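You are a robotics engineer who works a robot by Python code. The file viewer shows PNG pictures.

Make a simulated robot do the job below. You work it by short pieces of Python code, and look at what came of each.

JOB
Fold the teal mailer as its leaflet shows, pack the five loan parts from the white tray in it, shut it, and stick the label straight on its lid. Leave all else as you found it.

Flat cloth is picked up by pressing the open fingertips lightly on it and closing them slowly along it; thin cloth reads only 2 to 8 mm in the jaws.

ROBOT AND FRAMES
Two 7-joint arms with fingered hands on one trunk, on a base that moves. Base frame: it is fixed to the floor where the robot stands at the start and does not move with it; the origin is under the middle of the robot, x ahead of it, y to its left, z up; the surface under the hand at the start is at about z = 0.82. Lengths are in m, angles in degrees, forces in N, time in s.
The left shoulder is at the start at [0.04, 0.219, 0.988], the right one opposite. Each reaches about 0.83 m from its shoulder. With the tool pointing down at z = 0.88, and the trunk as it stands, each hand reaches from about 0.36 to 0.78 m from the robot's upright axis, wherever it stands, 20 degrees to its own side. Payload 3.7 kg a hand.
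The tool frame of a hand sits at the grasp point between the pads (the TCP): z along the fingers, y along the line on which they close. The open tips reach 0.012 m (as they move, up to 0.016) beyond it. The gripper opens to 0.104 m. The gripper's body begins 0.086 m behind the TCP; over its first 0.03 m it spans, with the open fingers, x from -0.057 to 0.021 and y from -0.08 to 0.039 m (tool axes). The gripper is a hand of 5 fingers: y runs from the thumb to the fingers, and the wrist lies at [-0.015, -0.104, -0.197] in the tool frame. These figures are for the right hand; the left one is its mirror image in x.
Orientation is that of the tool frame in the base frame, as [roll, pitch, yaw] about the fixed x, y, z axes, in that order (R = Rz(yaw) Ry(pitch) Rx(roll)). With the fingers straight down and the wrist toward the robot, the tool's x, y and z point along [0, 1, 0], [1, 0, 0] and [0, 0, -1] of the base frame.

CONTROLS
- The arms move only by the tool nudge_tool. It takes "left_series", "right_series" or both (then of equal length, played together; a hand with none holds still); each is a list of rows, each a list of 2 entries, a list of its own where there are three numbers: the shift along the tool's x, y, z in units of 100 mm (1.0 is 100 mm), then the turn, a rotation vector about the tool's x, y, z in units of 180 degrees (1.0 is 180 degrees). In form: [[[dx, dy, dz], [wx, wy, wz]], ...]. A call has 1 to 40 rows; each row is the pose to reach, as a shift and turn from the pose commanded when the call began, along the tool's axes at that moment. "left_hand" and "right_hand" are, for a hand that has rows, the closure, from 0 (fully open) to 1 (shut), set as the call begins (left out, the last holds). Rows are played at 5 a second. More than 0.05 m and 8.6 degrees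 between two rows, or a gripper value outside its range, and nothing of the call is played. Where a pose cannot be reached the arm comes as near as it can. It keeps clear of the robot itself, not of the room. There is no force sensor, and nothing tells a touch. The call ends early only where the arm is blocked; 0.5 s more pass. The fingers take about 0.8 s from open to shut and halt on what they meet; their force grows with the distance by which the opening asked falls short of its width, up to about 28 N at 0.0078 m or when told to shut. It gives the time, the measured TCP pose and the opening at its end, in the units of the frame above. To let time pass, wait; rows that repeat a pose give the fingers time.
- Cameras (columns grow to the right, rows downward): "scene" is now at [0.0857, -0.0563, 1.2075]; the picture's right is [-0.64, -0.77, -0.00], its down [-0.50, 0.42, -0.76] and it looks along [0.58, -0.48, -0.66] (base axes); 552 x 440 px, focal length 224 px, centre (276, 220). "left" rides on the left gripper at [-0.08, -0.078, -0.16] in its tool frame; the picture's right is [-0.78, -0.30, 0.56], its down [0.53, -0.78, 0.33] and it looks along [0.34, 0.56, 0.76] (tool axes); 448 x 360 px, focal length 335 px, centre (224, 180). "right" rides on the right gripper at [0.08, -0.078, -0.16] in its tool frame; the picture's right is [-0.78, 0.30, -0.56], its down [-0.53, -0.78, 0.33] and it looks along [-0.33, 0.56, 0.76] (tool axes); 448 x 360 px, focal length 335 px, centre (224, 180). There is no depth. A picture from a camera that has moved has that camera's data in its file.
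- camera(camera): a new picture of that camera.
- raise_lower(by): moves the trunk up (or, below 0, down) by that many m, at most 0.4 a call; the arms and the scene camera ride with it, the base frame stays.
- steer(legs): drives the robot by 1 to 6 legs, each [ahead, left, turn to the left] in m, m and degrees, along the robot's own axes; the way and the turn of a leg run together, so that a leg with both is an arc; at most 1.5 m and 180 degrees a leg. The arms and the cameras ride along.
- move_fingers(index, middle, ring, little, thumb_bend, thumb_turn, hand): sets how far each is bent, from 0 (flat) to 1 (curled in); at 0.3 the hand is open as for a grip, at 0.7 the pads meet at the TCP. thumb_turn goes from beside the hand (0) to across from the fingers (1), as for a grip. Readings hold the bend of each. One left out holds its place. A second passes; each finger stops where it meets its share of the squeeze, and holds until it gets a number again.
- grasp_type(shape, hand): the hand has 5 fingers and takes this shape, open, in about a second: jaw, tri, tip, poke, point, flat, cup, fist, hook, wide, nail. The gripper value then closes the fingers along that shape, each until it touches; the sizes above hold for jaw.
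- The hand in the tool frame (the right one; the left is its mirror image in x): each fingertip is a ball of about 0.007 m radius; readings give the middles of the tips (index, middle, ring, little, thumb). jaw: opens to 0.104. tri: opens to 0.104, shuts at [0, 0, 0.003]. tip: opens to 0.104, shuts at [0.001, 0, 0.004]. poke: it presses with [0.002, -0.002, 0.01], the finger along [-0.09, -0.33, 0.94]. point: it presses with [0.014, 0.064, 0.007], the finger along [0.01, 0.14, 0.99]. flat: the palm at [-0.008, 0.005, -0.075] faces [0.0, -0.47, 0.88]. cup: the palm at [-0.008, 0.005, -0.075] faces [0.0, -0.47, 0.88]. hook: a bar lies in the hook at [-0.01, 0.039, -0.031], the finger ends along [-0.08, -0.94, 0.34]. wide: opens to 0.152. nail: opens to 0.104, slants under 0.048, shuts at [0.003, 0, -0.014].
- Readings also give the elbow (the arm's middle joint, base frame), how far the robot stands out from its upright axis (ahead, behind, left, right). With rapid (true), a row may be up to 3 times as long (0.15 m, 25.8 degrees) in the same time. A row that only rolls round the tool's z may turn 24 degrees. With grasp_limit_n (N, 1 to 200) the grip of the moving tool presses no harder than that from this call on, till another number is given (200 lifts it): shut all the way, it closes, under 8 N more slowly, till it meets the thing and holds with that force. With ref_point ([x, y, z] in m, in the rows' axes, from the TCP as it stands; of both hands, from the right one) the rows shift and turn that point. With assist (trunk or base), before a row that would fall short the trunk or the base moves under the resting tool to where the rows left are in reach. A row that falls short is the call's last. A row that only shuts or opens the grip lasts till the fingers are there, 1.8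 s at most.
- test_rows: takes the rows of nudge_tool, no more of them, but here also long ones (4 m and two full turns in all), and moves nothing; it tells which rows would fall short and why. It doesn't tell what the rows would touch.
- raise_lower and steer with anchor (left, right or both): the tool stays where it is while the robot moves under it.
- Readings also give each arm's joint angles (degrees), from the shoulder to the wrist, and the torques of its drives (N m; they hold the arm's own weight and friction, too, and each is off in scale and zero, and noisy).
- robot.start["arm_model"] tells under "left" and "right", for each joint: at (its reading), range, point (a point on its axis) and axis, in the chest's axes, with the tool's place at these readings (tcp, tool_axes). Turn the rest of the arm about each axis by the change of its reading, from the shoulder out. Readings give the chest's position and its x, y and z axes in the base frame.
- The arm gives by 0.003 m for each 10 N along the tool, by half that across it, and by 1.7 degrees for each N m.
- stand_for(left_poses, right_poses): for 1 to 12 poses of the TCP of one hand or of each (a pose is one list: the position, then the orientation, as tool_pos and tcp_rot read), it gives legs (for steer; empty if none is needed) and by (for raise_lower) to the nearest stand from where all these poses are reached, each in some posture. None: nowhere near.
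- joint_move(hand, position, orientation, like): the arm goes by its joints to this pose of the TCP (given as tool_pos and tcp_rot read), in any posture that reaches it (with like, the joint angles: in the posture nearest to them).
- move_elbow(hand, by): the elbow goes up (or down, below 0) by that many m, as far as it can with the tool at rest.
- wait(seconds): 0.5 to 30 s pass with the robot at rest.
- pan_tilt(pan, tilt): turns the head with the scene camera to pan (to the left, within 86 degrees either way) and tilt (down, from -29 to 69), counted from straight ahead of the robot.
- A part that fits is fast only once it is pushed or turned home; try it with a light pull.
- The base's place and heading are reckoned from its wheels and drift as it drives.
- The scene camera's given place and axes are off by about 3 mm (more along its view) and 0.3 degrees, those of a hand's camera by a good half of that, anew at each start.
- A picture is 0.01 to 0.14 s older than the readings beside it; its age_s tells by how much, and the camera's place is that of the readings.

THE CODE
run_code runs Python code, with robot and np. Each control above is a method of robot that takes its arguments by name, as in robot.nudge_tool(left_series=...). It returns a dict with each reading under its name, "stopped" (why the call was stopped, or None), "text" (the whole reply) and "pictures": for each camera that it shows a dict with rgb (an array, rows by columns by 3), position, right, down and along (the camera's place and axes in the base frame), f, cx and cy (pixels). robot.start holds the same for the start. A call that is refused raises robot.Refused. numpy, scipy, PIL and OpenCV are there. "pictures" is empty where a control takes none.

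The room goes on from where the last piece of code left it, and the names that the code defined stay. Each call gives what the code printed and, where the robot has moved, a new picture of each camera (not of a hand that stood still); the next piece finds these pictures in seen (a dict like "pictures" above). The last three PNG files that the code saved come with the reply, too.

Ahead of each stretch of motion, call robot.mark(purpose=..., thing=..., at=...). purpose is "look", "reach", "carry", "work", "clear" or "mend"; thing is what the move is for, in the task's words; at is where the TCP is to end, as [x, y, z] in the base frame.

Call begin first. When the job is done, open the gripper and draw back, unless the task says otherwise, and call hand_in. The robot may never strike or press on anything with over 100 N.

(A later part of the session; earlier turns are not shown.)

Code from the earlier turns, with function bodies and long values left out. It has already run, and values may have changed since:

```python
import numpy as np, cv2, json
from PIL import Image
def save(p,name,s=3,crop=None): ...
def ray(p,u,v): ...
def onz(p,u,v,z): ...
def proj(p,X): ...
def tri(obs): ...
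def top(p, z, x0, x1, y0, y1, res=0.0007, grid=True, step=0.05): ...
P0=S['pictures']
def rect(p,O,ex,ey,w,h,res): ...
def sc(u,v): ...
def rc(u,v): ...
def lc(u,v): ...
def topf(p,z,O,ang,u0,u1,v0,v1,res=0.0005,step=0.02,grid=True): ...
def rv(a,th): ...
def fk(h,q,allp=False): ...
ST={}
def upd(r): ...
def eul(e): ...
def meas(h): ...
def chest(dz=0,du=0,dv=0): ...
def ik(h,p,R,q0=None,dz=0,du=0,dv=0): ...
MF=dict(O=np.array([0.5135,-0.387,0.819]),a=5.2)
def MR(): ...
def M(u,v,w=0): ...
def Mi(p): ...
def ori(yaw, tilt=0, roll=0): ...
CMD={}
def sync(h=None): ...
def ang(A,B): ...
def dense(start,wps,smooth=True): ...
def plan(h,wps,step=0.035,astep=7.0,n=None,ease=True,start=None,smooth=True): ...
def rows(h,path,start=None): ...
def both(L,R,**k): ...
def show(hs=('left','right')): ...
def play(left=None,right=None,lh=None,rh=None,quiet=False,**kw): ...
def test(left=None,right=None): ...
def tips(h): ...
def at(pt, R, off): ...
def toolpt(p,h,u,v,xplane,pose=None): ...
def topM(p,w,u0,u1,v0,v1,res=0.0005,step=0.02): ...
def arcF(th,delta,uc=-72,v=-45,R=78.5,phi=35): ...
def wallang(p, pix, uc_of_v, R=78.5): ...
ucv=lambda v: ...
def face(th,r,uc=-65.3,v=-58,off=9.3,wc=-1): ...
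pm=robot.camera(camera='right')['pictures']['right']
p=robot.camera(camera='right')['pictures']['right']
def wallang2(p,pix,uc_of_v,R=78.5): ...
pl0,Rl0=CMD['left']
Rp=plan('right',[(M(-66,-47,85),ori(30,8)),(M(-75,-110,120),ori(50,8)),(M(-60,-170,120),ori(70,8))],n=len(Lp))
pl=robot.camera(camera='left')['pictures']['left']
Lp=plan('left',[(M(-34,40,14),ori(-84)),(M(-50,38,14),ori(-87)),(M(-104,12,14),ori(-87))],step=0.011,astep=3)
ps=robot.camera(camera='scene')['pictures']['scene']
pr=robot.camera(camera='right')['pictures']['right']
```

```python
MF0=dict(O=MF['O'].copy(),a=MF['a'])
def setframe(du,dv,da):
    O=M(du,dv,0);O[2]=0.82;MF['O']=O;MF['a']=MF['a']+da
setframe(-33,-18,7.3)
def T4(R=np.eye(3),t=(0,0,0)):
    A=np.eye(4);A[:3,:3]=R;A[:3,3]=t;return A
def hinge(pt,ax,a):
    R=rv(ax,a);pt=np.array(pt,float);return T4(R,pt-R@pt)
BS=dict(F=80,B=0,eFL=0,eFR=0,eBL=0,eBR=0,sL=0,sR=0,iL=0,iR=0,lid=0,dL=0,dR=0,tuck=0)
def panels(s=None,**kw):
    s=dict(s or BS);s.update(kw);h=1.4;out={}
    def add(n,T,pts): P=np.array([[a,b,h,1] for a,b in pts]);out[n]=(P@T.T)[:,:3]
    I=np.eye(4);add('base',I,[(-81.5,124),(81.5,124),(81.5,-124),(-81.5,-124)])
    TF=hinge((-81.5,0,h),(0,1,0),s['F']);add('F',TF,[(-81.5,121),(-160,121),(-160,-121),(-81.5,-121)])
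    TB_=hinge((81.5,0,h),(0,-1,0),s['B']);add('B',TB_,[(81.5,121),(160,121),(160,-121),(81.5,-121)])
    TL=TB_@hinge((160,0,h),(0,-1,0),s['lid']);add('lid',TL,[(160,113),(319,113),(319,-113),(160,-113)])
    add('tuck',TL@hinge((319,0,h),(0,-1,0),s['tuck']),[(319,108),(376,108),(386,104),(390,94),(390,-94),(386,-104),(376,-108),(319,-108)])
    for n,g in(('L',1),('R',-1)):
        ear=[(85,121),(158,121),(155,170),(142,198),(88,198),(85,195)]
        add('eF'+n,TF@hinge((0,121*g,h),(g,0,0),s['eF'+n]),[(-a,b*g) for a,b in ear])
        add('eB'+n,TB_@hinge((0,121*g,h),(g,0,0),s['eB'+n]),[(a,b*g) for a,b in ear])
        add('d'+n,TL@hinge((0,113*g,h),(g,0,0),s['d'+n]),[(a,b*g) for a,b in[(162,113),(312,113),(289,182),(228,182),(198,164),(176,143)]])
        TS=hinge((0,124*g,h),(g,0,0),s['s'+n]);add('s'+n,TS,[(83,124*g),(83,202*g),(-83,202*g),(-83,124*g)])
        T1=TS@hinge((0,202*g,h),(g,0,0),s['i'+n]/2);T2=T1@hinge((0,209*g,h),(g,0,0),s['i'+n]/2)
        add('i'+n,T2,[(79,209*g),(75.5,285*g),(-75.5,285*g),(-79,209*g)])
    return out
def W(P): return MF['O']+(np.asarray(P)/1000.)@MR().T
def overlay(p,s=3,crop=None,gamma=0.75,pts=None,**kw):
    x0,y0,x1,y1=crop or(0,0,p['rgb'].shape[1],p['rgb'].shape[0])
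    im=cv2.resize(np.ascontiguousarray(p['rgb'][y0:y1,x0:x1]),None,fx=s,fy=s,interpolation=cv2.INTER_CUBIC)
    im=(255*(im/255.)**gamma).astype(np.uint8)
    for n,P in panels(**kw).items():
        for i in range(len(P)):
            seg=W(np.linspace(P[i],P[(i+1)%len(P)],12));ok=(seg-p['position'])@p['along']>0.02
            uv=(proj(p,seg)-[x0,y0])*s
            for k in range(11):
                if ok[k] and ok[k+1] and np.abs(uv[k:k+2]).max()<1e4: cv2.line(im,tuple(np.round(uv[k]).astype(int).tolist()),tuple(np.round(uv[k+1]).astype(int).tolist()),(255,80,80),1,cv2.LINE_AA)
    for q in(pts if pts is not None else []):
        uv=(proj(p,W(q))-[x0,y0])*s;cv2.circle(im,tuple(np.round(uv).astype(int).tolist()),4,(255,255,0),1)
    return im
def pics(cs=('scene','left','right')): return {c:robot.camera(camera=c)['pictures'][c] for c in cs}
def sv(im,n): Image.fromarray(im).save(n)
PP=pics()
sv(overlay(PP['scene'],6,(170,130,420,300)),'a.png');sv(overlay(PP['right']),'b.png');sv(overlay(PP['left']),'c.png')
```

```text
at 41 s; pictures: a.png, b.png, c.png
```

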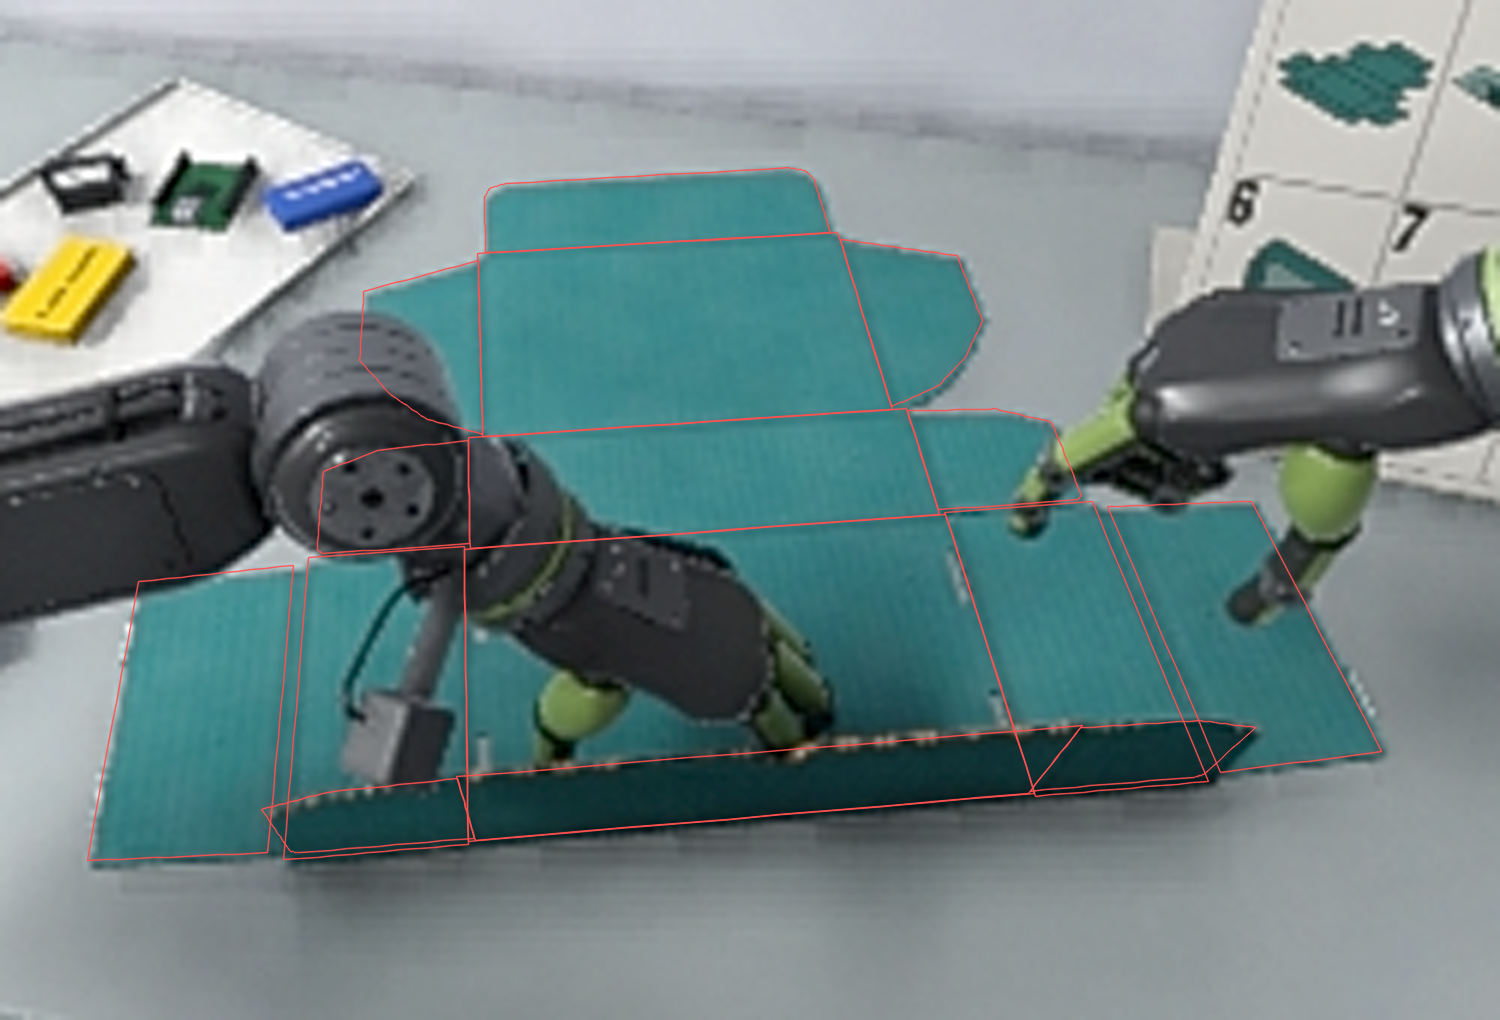

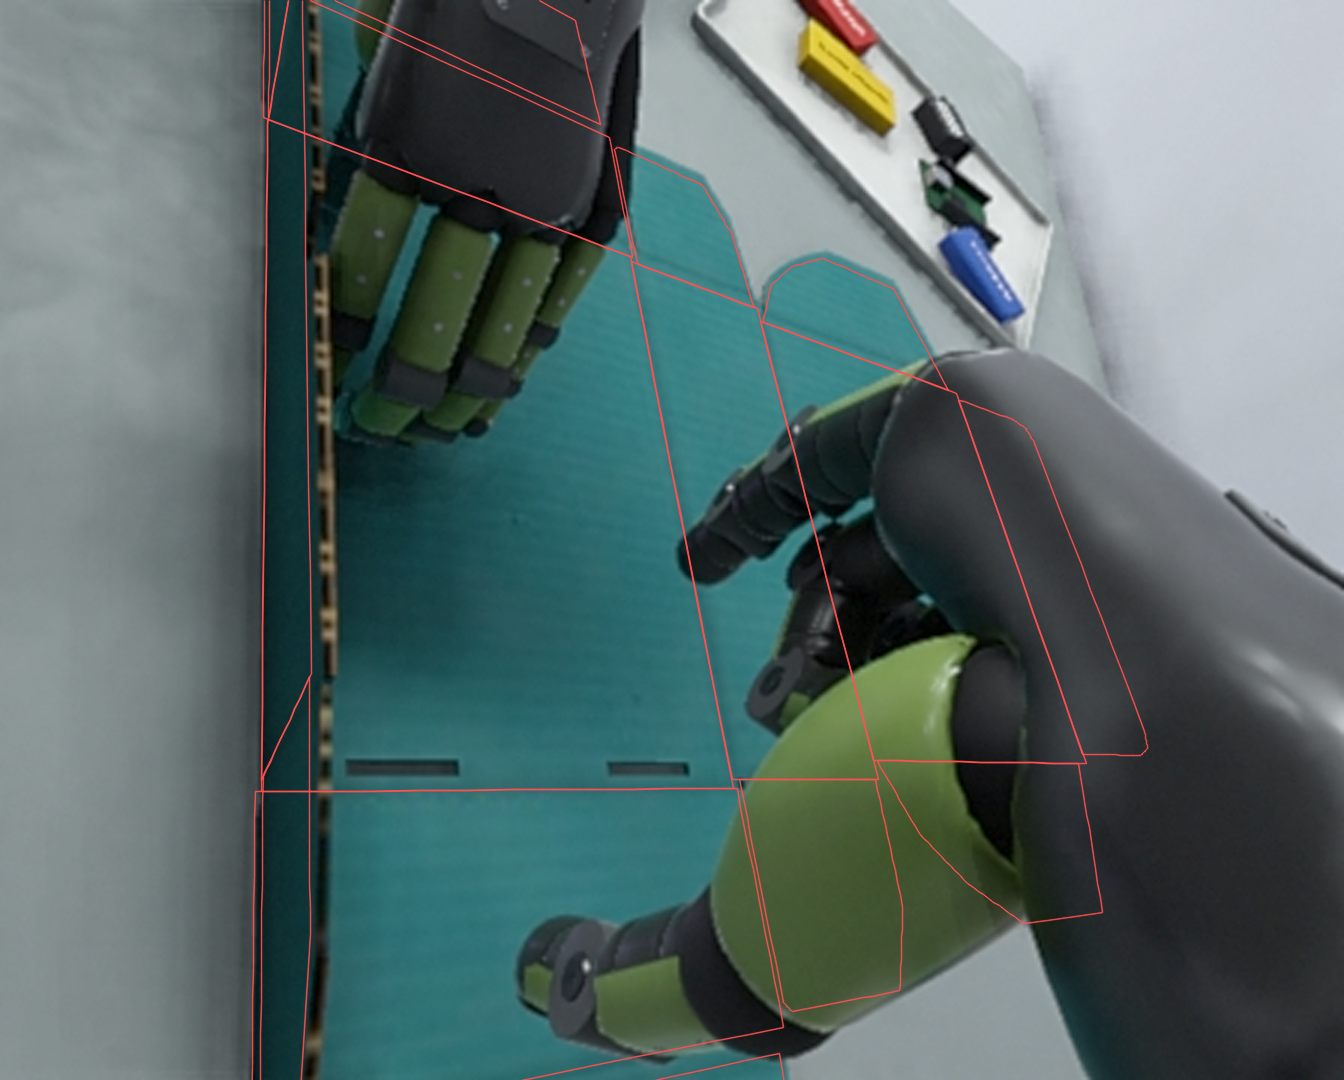

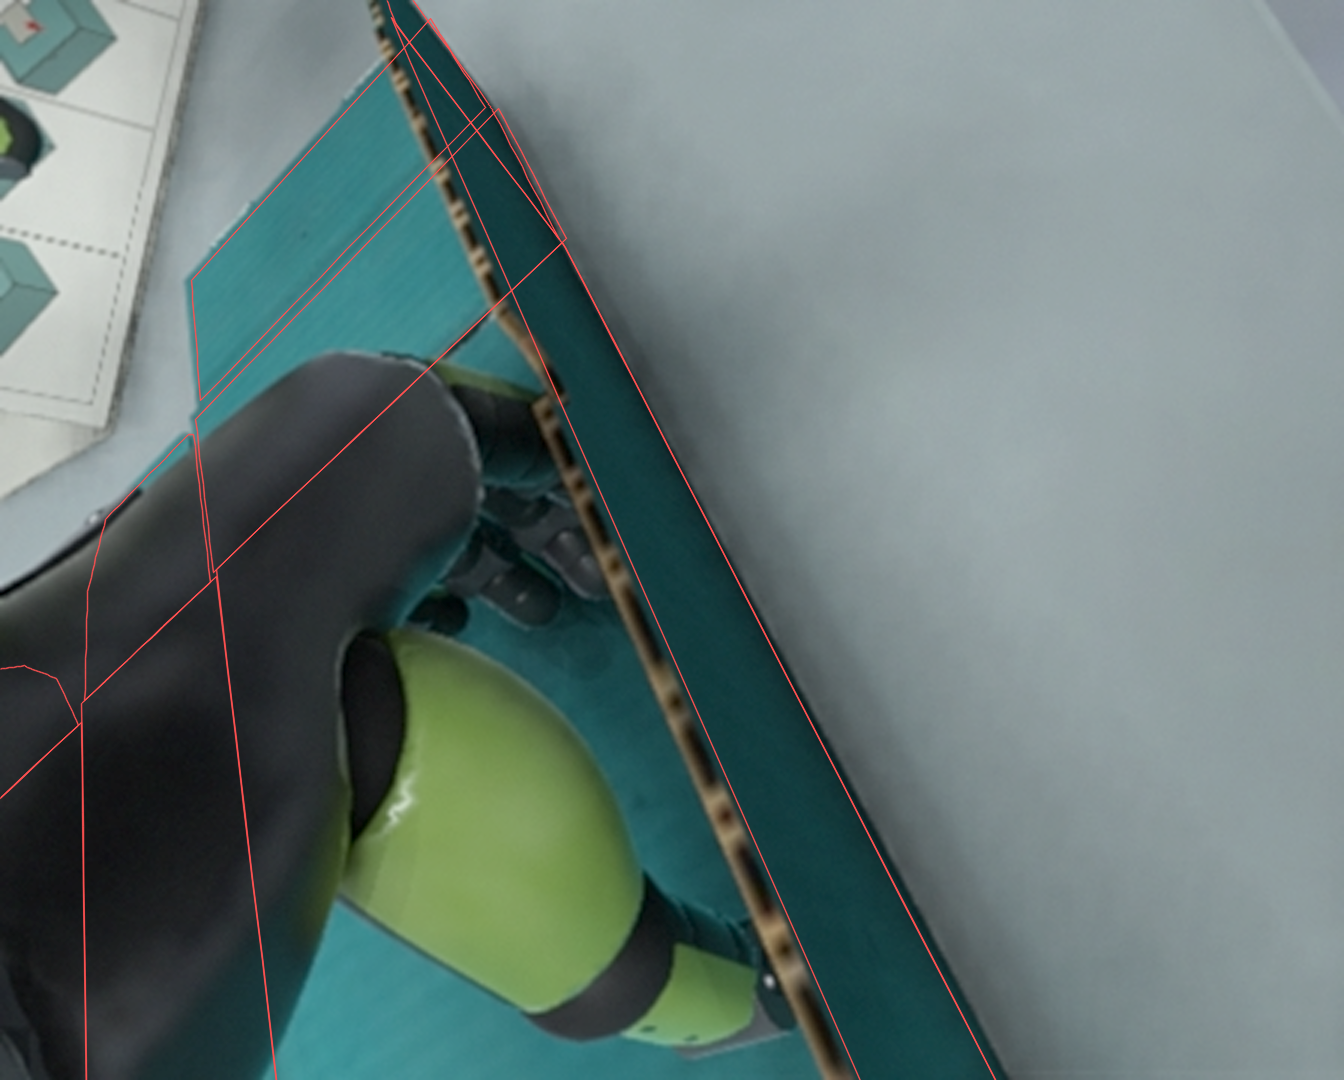

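```python
s0=P0['scene'];l0=P0['left']
DR=np.array([0.002,-0.007,0])
for nm,o in dict(topFR=[(s0,413/3,718/3),(l0,872/3,737/3)],botFR=[(s0,453/3,785/3),(l0,958/3,772/3)],labFR=[(s0,373/3,750/3),(l0,825/3,829/3)],trayNR=[(s0,428/3,722/3),(l0,880/3,612/3)],trayFR=[(s0,478/3,540/3),(l0,868/3,52/3)]).items():
    X,e=tri(o);print(nm,X.round(4),Mi(X+DR).round(0),e)
save(s0,'a.png',9,(30,225,170,340))
save(PP['scene'],'b.png',9,(90,180,210,270))
```

```text
topFR [ 0.5009 -0.0399  0.8894] [ 98. 348.  69.] [array([-2.1,  0. ]), array([ 3.8, -0.5])]
botFR [ 0.4999 -0.0414  0.8191] [ 97. 347.  -1.] [array([-1.3,  0.2]), array([ 2.3, -0.3])]
labFR [ 0.4815 -0.0141  0.8934] [ 85. 377.  73.] [array([-1.7, -0. ]), array([ 2.9, -0.3])]
trayNR [ 0.5653 -0.0456  0.83  ] [160. 329.  10.] [array([-1.6,  0.1]), array([ 2.7, -0.4])]
trayFR [ 0.8485 -0.1704  0.8146] [409. 145.  -5.] [array([-1.4,  0. ]), array([ 2.7, -1. ])]
at 41 s; pictures: a.png, b.png
```

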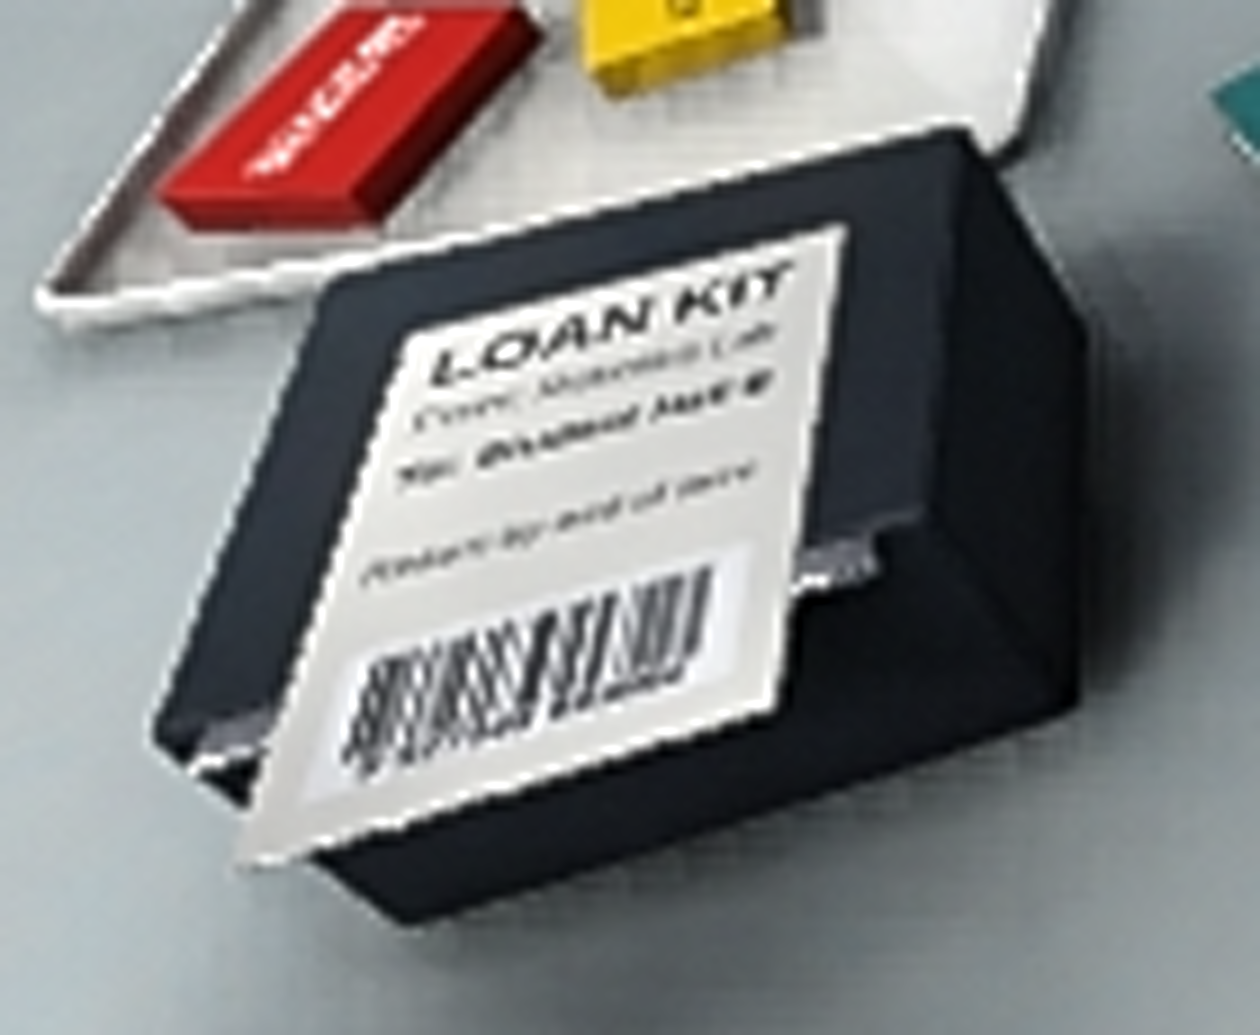

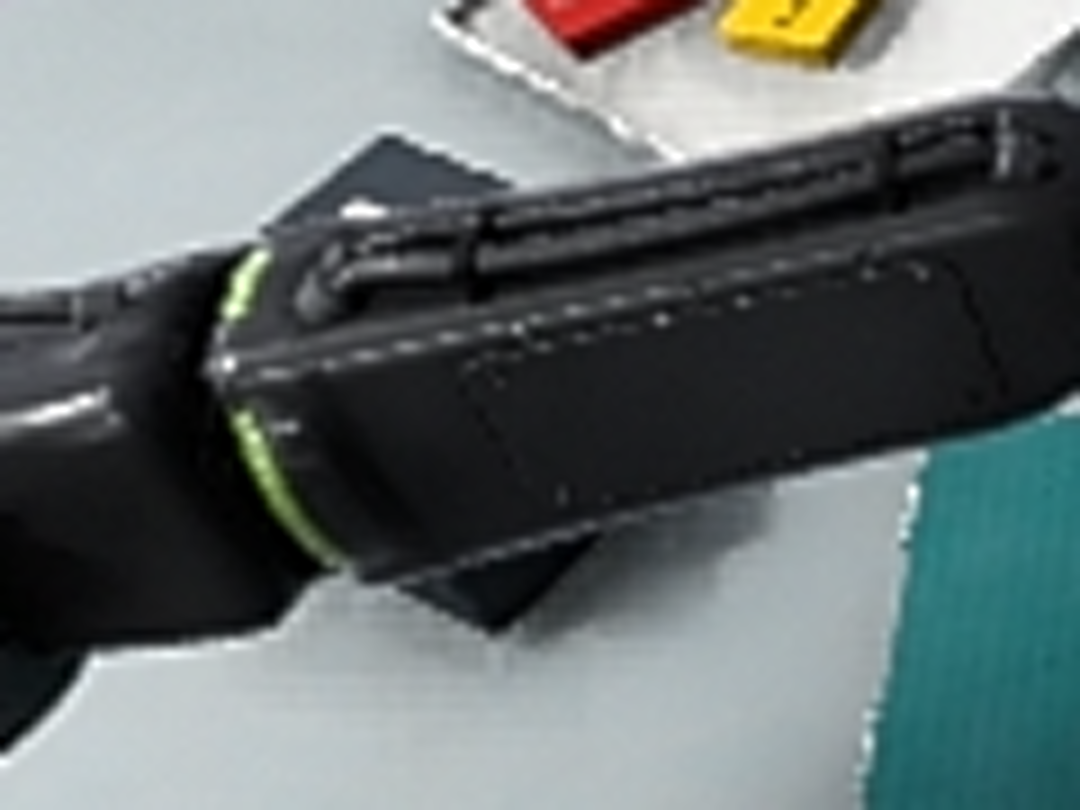

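```python
robot.mark(purpose="reach",thing="back wall of the teal mailer",at=M(115,275,60).tolist())
r=upd(robot.grasp_type(shape='wide',hand='right'));print(ST['right_bend'],ST['right_fingertips'])
L,Rr=both([(M(-50,55,35),ori(-92)),(M(40,170,65),ori(-92)),(M(115,275,60),ori(-92))],[(M(-40,-110,100),ori(75,4)),(M(-28,-15,30),ori(85,0))],step=0.035)
test(L,Rr)
r=play(L,Rr)
r=upd(robot.grasp_type(shape='flat',hand='left'));print(ST['left_bend'],ST['left_fingertips']);print(tips('left').round(0),tips('right').round(0))
PP=pics()
sv(overlay(PP['scene'],6,(140,110,420,300),F=82),'a.png');sv(overlay(PP['right'],F=82),'b.png');sv(overlay(PP['left'],F=82),'c.png')
```

```text
[0.15, 0.17, 0.2, 0.15, 0.0, 1.0] [[0.006, 0.0818, -0.0133], [-0.012, 0.0815, -0.0127], [-0.0288, 0.0732, -0.013], [-0.0467, 0.0685, -0.028], [-0.0011, -0.0824, -0.0139]]
every row is in reach
left fingertips at the last pose, as now bent (base frame): [[0.538, -0.161, 0.876], [0.555, -0.158, 0.876], [0.571, -0.156, 0.88], [0.585, -0.154, 0.894], [0.527, -0.069, 0.877]]
right fingertips at the last pose, as now bent (base frame): [[0.441, -0.347, 0.864], [0.458, -0.345, 0.863], [0.475, -0.351, 0.862], [0.495, -0.354, 0.878], [0.469, -0.509, 0.864]]
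left M [116.7 273.3  59.4] err [ 1.7 -1.7 -0.6] aerr 0.3 gap 0.0759 q [72.3, 46.3, -69.1, 67.1, 110.1, -78.1, -69.6] tq [12.75, 2.64, 7.3, 3.01, 0.66, 0.32, -0.1]
right M [-28.1 -12.9  30. ] err [-0.1  2.1  0. ] aerr 0.4 gap 0.1518 q [46.6, 25.7, -44.6, 98.2, 76.6, -85.3, -39.8] tq [13.67, 0.5, 5.65, 3.18, 0.45, 0.7, 0.04]
[0.02, 0.02, 0.03, 0.03, 0.32, 0.04] [[-0.0108, 0.0933, -0.0231], [0.0111, 0.104, -0.0168], [0.0322, 0.0951, -0.0216], [0.0542, 0.0746, -0.0331], [-0.0456, 0.0543, -0.0471]]
[[102. 181.  83.]
 [123. 169.  76.]
 [145. 177.  81.]
 [168. 197.  93.]
 [ 69. 221. 107.]] [[-28.  71.  45.]
 [-10.  69.  43.]
 [  7.  67.  47.]
 [ 25.  61.  68.]
 [-36. -96.  46.]]
at 46 s; pictures: scene, right, left, a.png, b.png, c.png
```

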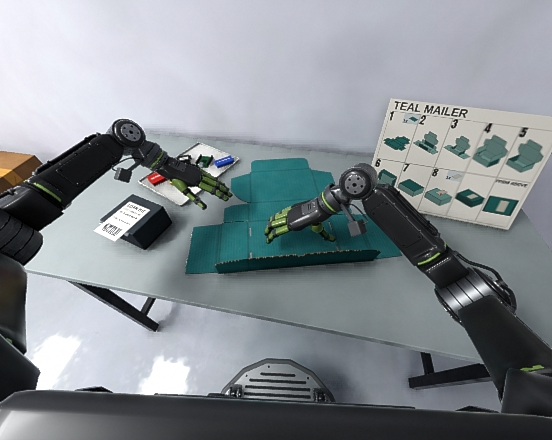

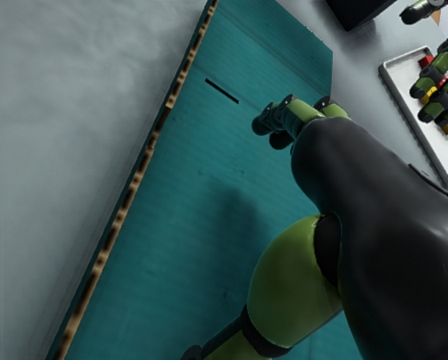

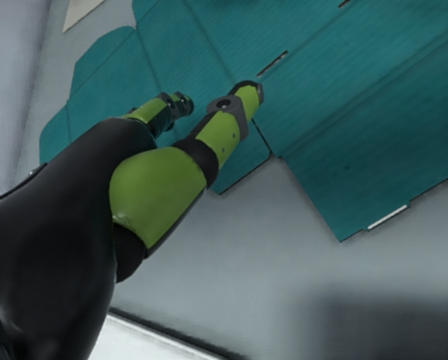

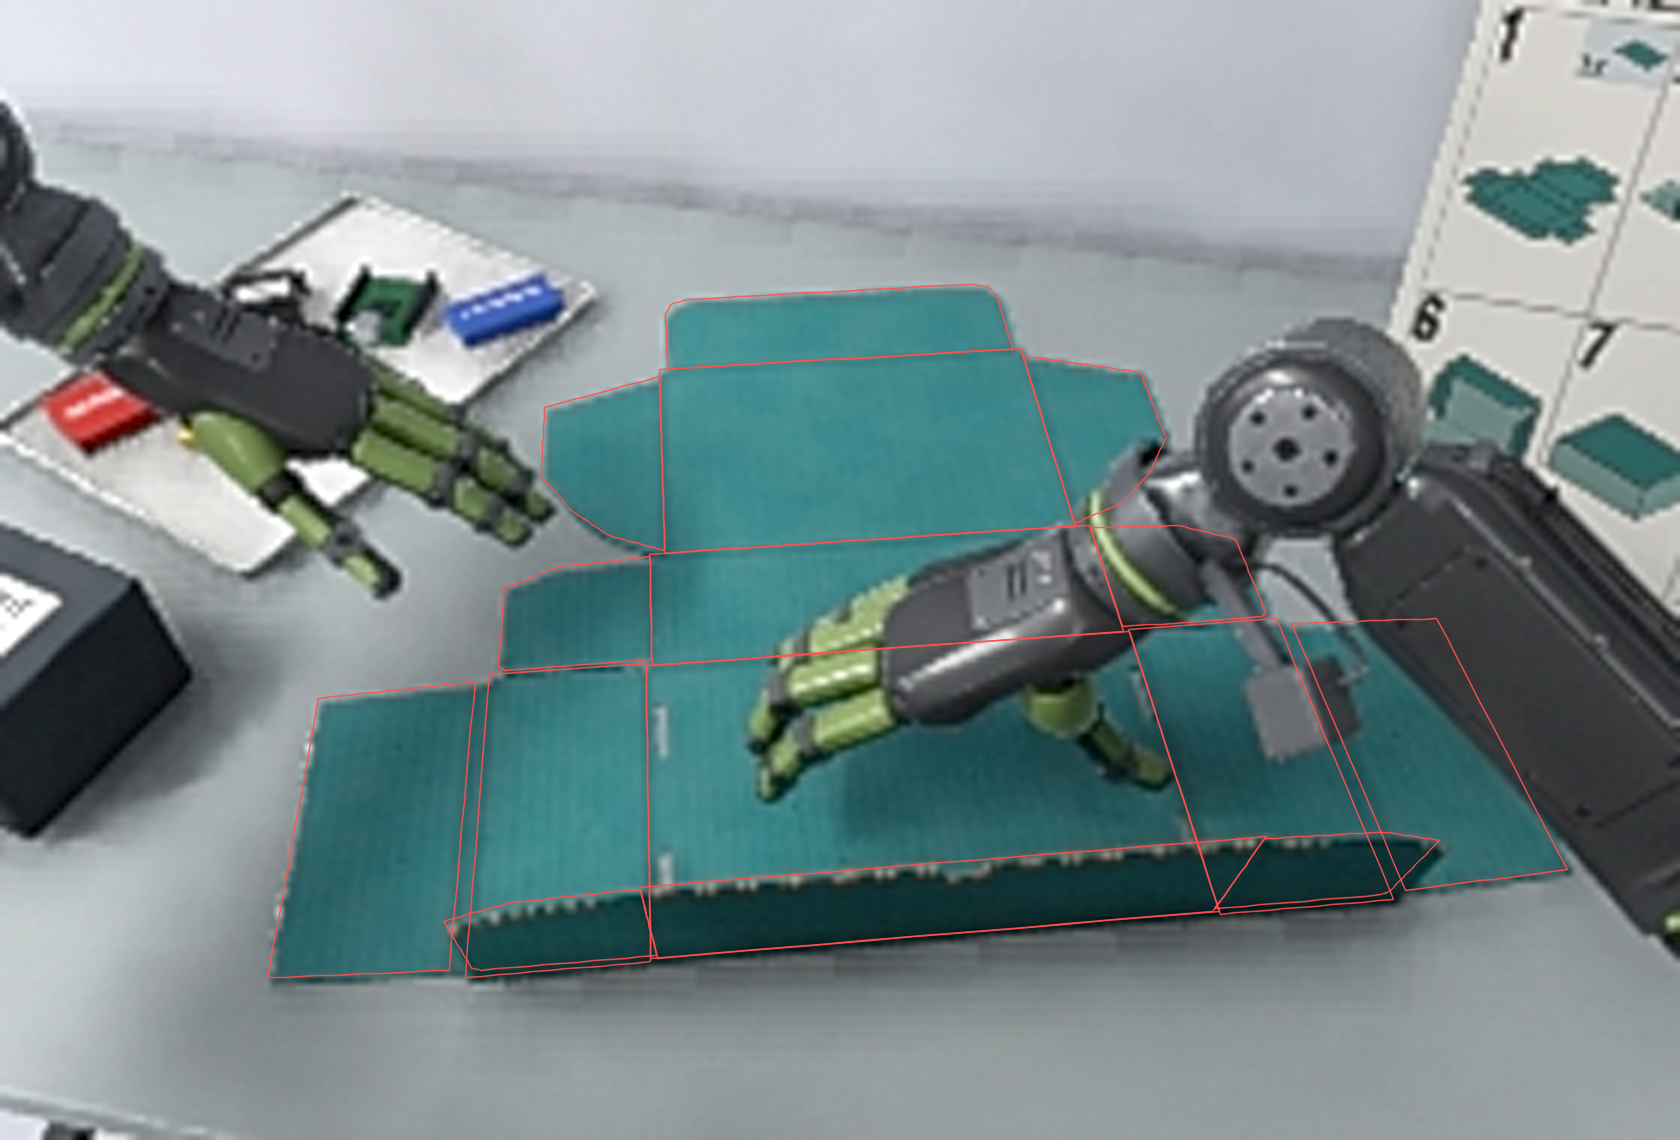

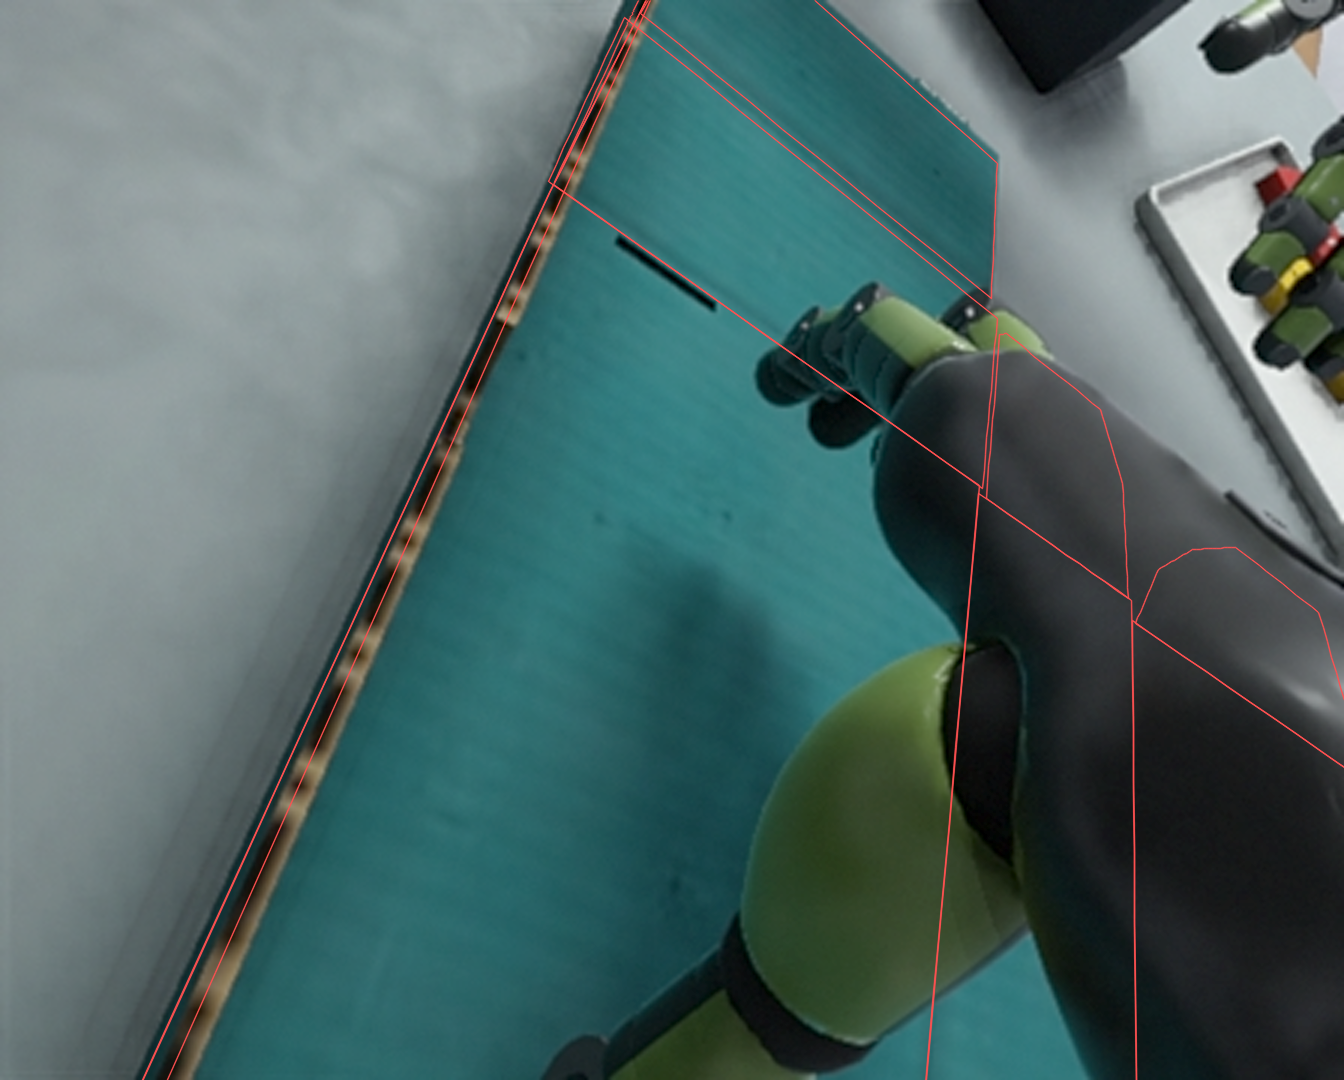

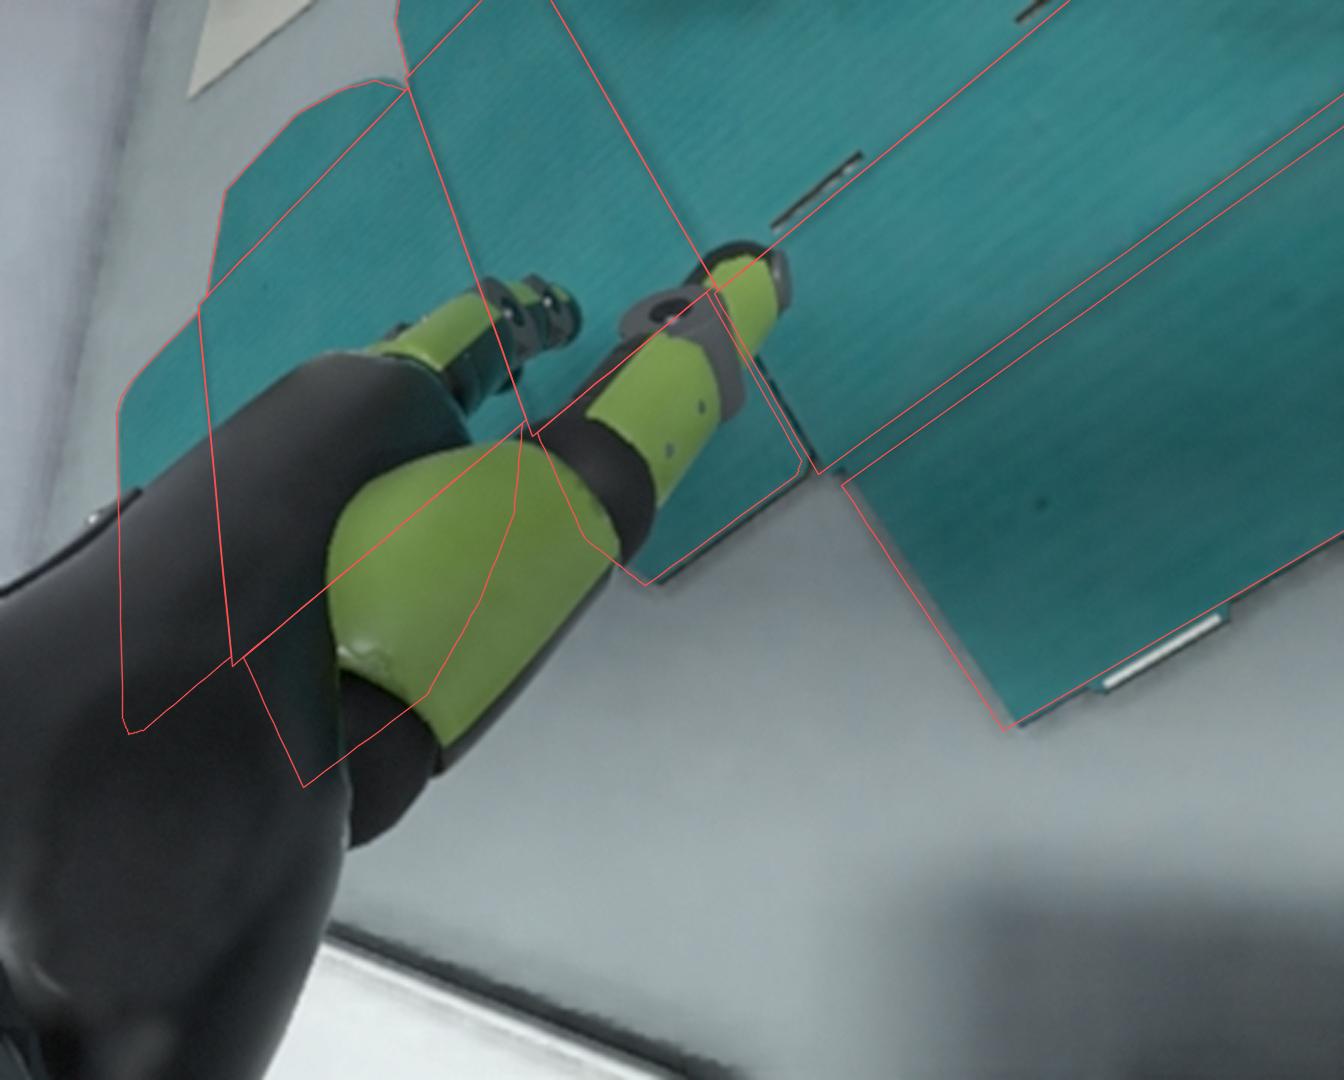

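```python
MT=np.array([0.0111,0.104,-0.0168]);IT=np.array([-0.0108,0.0933,-0.0231])
Rf=ori(-90,3)
for pt,R_,off in[(M(238,195,7),Rf,MT),(M(175,100,25),Rf,IT),(M(95,98,95),ori(-100,3),IT),(M(30,98,42),ori(-95,-5),IT)]:
    q,e,ea=ik('left',*at(pt,R_,off));print(q.round(0),round(e,1),round(ea,1))
robot.mark(purpose="reach",thing="lid flap of the teal mailer",at=at(M(238,197,25),Rf,MT)[0].tolist())
r=upd(robot.move_fingers(hand='left',thumb_bend=1.0,thumb_turn=0.1));print(ST['left_bend'],ST['left_fingertips'])
L,Rr=both([at(M(200,190,55),Rf,MT),at(M(238,197,22),Rf,MT)],[(M(-28,-15,5),ori(85,0)),(M(-28,-15,-9.5),ori(85,0))],step=0.02)
test(L,Rr)
```

```text
[  76.   20.  -69.    8.  112.  -79. -103.] 18.2 5.8
[ 73.  21. -69.  30. 110. -75. -84.] 0.0 0.0
[ 74.  35. -70.  61. 111. -79. -71.] 0.0 0.0
[ 69.  45. -74.  88.  99. -69. -51.] 0.0 0.0
[0.0, 0.0, 0.01, 0.0, 0.85, 0.12] [[-0.0118, 0.0973, -0.0247], [0.0108, 0.1064, -0.02], [0.034, 0.0961, -0.0245], [0.0552, 0.0756, -0.0363], [-0.0538, 0.0432, -0.0428]]
left hand would fall short: row 6, 7, 8 (row 6: the arm is stretched; short by 0.017 m and 0.0 degrees; no clear posture reaches the last pose from here; it does with the base 0.1 m ahead and 0.0 to the left; it does with the tool turned by [25.0, -16.0, 1.0] degrees about the base axes; with assist the robot looks for a place from which the rows are in reach)
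left fingertips at the last pose, as now bent (base frame): [[0.648, -0.162, 0.85], [0.673, -0.167, 0.846], [0.692, -0.153, 0.849], [0.709, -0.127, 0.86], [0.595, -0.118, 0.866]]
right fingertips at the last pose, as now bent (base frame): [[0.44, -0.346, 0.826], [0.457, -0.344, 0.825], [0.474, -0.342, 0.828], [0.493, -0.345, 0.849], [0.468, -0.51, 0.826]]
at 47 s; pictures: scene, left
```

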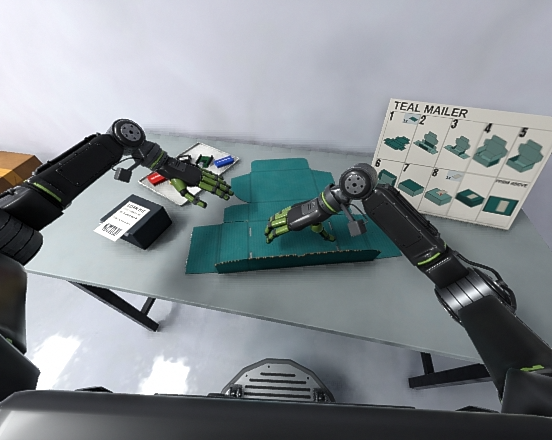

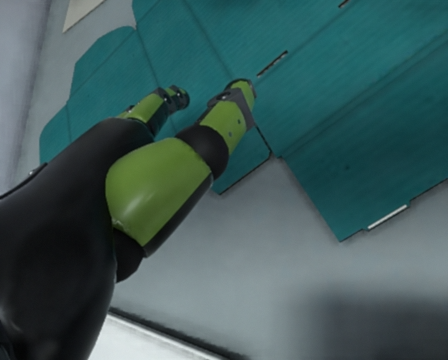

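```python
r=upd(robot.move_fingers(hand='left',thumb_bend=0.15,thumb_turn=0.62));print(ST['left_bend'],ST['left_fingertips'])
def two_link(a,b,l1,l2,bulge):
    d=b-a;L=np.linalg.norm(d);e=d/L
    if L>=l1+l2: return a+e*l1
    x=(L*L+l1*l1-l2*l2)/(2*L);hh=np.sqrt(max(l1*l1-x*x,0));n=bulge-e*(bulge@e);n/=np.linalg.norm(n);return a+e*x+n*hh
def handmodel(h,tp=None):
    # spheres (x,y,z,r) in tool mm, with names
    tp=np.array(tp if tp is not None else ST[h+'_fingertips'])*1000;g=1 if h=='right' else -1
    tp=tp*[g,1,1];out=[]
    def cap(n,a,b,r0,r1):
        k=max(2,int(np.linalg.norm(np.array(b)-a)/6)+1)
        for t in np.linspace(0,1,k): out.append((n,np.array(a)*(1-t)+np.array(b)*t,r0*(1-t)+r1*t))
    for n,m,t,sc_ in zip(['idx','mid','ring','lit'],[(6,31,-82),(-11,34,-82),(-28,30,-85),(-43,22,-90)],tp[:4],[1,1.05,1,0.88]):
        m=np.array(m,float);d=t-m;Ln=np.linalg.norm(d);l=np.array([47,24,17.5])*sc_
        e=d/Ln;nb=np.array([0,e[2],-e[1]]);nb/=np.linalg.norm(nb)
        best=None
        for b in np.arange(0,110,2.):
            a1,a2=np.radians(b),np.radians(1.8*b);pts=np.cumsum([[l[0],0],[l[1]*np.cos(a1),-l[1]*np.sin(a1)],[l[2]*np.cos(a2),-l[2]*np.sin(a2)]],0)
            er=abs(np.linalg.norm(pts[2])-Ln)
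            if best is None or er<best[0]: best=(er,pts)
        pts=best[1];a=-np.arctan2(pts[2,1],pts[2,0]);pts=pts@np.array([[np.cos(a),np.sin(a)],[-np.sin(a),np.cos(a)]])*Ln/np.linalg.norm(pts[2])
        J=[m+e*q[0]+nb*q[1] for q in pts]
        cap(n,m,J[0],10,9);cap(n,J[0],J[1],9,7.5);cap(n,J[1],J[2],7.5,6.5)
        cap('palm',m,(m[0]*0.6-6,-35,-132),13,22)
    c=np.array([5,-32,-102.]);t=tp[4];j=two_link(c,t,80,30,np.array([0.3,-1,0.]))
    cap('th',c,c+(j-c)*0.5,19,14);cap('th',c+(j-c)*0.5,j,11,10);cap('th',j,t,9,7.8)
    cap('wrist',(-15,-50,-135),(-15,-104,-197),36,50)
    cap('cam',(85,-86,-171),(85,-86,-172),27,27);cap('cam',(20,-85,-170),(85,-86,-171),10,10)
    return [n for n,_,_ in out],np.array([p_ for _,p_,_ in out])*[g,1,1],np.array([r_ for _,_,r_ in out])
def polydist(P,X):
    n=np.cross(P[1]-P[0],P[2]-P[0]);n/=np.linalg.norm(n);hd=(X-P[0])@n;Y=X-hd[:,None]*n
    ins=np.ones(len(X),bool);sg=None;dm=np.full(len(X),1e9)
    for i in range(len(P)):
        a,b=P[i],P[(i+1)%len(P)];e=b-a
        ins&=(np.cross(e,Y-a)@n)>=0
        t=np.clip((X-a)@e/(e@e),0,1);dm=np.minimum(dm,np.linalg.norm(X-a-t[:,None]*e,axis=1))
    return np.where(ins,np.abs(hd),dm)
def boxd(X,c,a,half):
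    Y=(X-c)@rv([0,0,1],a);q=np.abs(Y)-half;return np.linalg.norm(np.maximum(q,0),axis=1)+np.minimum(q.max(1),0)
OB=dict(disp=(np.array([0.462,0.022,0.855]),-18,np.array([0.058,0.056,0.037])),tray=(np.array([0.752,-0.005,0.826]),-24,np.array([0.157,0.107,0.008])),parts=(np.array([0.77,-0.01,0.835]),-24,np.array([0.115,0.095,0.018])))
LEAF=np.array([[0.658,-0.624,0.82],[0.60,-1.036,0.82],[0.745,-1.056,1.083],[0.803,-0.644,1.083]])
def spheres(h,pose,hm=None):
    n,c,r_=hm or handmodel(h);return n,pose[0]+(c/1000)@pose[1].T,r_
def clear(h,pose,hm=None,lim=12,other=None,**kw):
    n,X,r_=spheres(h,pose,hm);Xm=(X-MF['O'])@MR()*1000;n=np.array(n);res=[]
    D={k:polydist(P,Xm)-1.4-r_ for k,P in panels(**kw).items()}
    D['table']=Xm[:,2]-r_
    for k,(c,a,hf) in OB.items(): D[k]=boxd(X,c,a,hf)*1000-r_
    D['leaf']=polydist(LEAF,X)*1000-r_
    if other is not None:
        n2,X2,r2=other;D['other']=(np.linalg.norm(X[:,None]-X2[None],axis=2)*1000-r2[None]).min(1)-r_
    for k,d in D.items():
        for part in dict.fromkeys(n):
            m=d[n==part].min()
            if m<lim: res.append('%s-%s %.0f'%(part,k,m))
    return ', '.join(res)
def drawhand(im,p,h,pose,s=3,crop=None,hm=None):
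    x0,y0=(crop or (0,0))[:2];n,X,r_=spheres(h,pose,hm)
    for x,rr in list(zip(X,r_))[::2]:
        d=(x-p['position'])@p['along']
        if d>0.06: uv=(proj(p,x)-[x0,y0])*s;cv2.circle(im,tuple(np.round(uv).astype(int).tolist()),int(rr/1000*p['f']/d*s),(255,255,0),1)
    return im
BS['F']=82
ps=robot.camera(camera='scene')['pictures']['scene'];cr=(80,110,420,300)
im=overlay(ps,5,cr);drawhand(im,ps,'left',meas('left'),5,cr);drawhand(im,ps,'right',meas('right'),5,cr)
for k,(c,a,hf) in OB.items():
    C=np.array([c+rv([0,0,1],a)@(hf*[i,j,1]) for i,j in[(1,1),(1,-1),(-1,-1),(-1,1)]]);cv2.polylines(im,[((proj(ps,C)-cr[:2])*5).astype(np.int32)],True,(0,120,255),1)
sv(im,'a.png')
MT=np.array(ST['left_fingertips'][1]);IT=np.array(ST['left_fingertips'][0])
for yw in(-75,-68):
    po=at(M(238,195,7),ori(yw,0),MT);q,e,ea=ik('left',*po);print(q.round(0),round(e,1),clear('left',po,lim=20))
```

```text
[0.0, 0.0, 0.01, 0.0, 0.18, 0.52] [[-0.0118, 0.0973, -0.0247], [0.0108, 0.1064, -0.02], [0.034, 0.0961, -0.0245], [0.0552, 0.0756, -0.0363], [-0.0676, -0.0679, -0.0225]]
[ 71.  32. -69.  33. 109. -70. -77.] 0.0 idx-dL 15, mid-dL 6, idx-table 5, mid-table 1, ring-table 5, lit-table 17, th-table 2, th-disp 13, lit-tray 14
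[ 68.  39. -70.  49. 106. -62. -62.] 0.0 idx-dL 13, mid-dL 6, idx-table 5, mid-table 1, ring-table 5, lit-table 17, th-table 2, th-disp 12, lit-tray 14
at 49 s; pictures: scene, left, a.png
```

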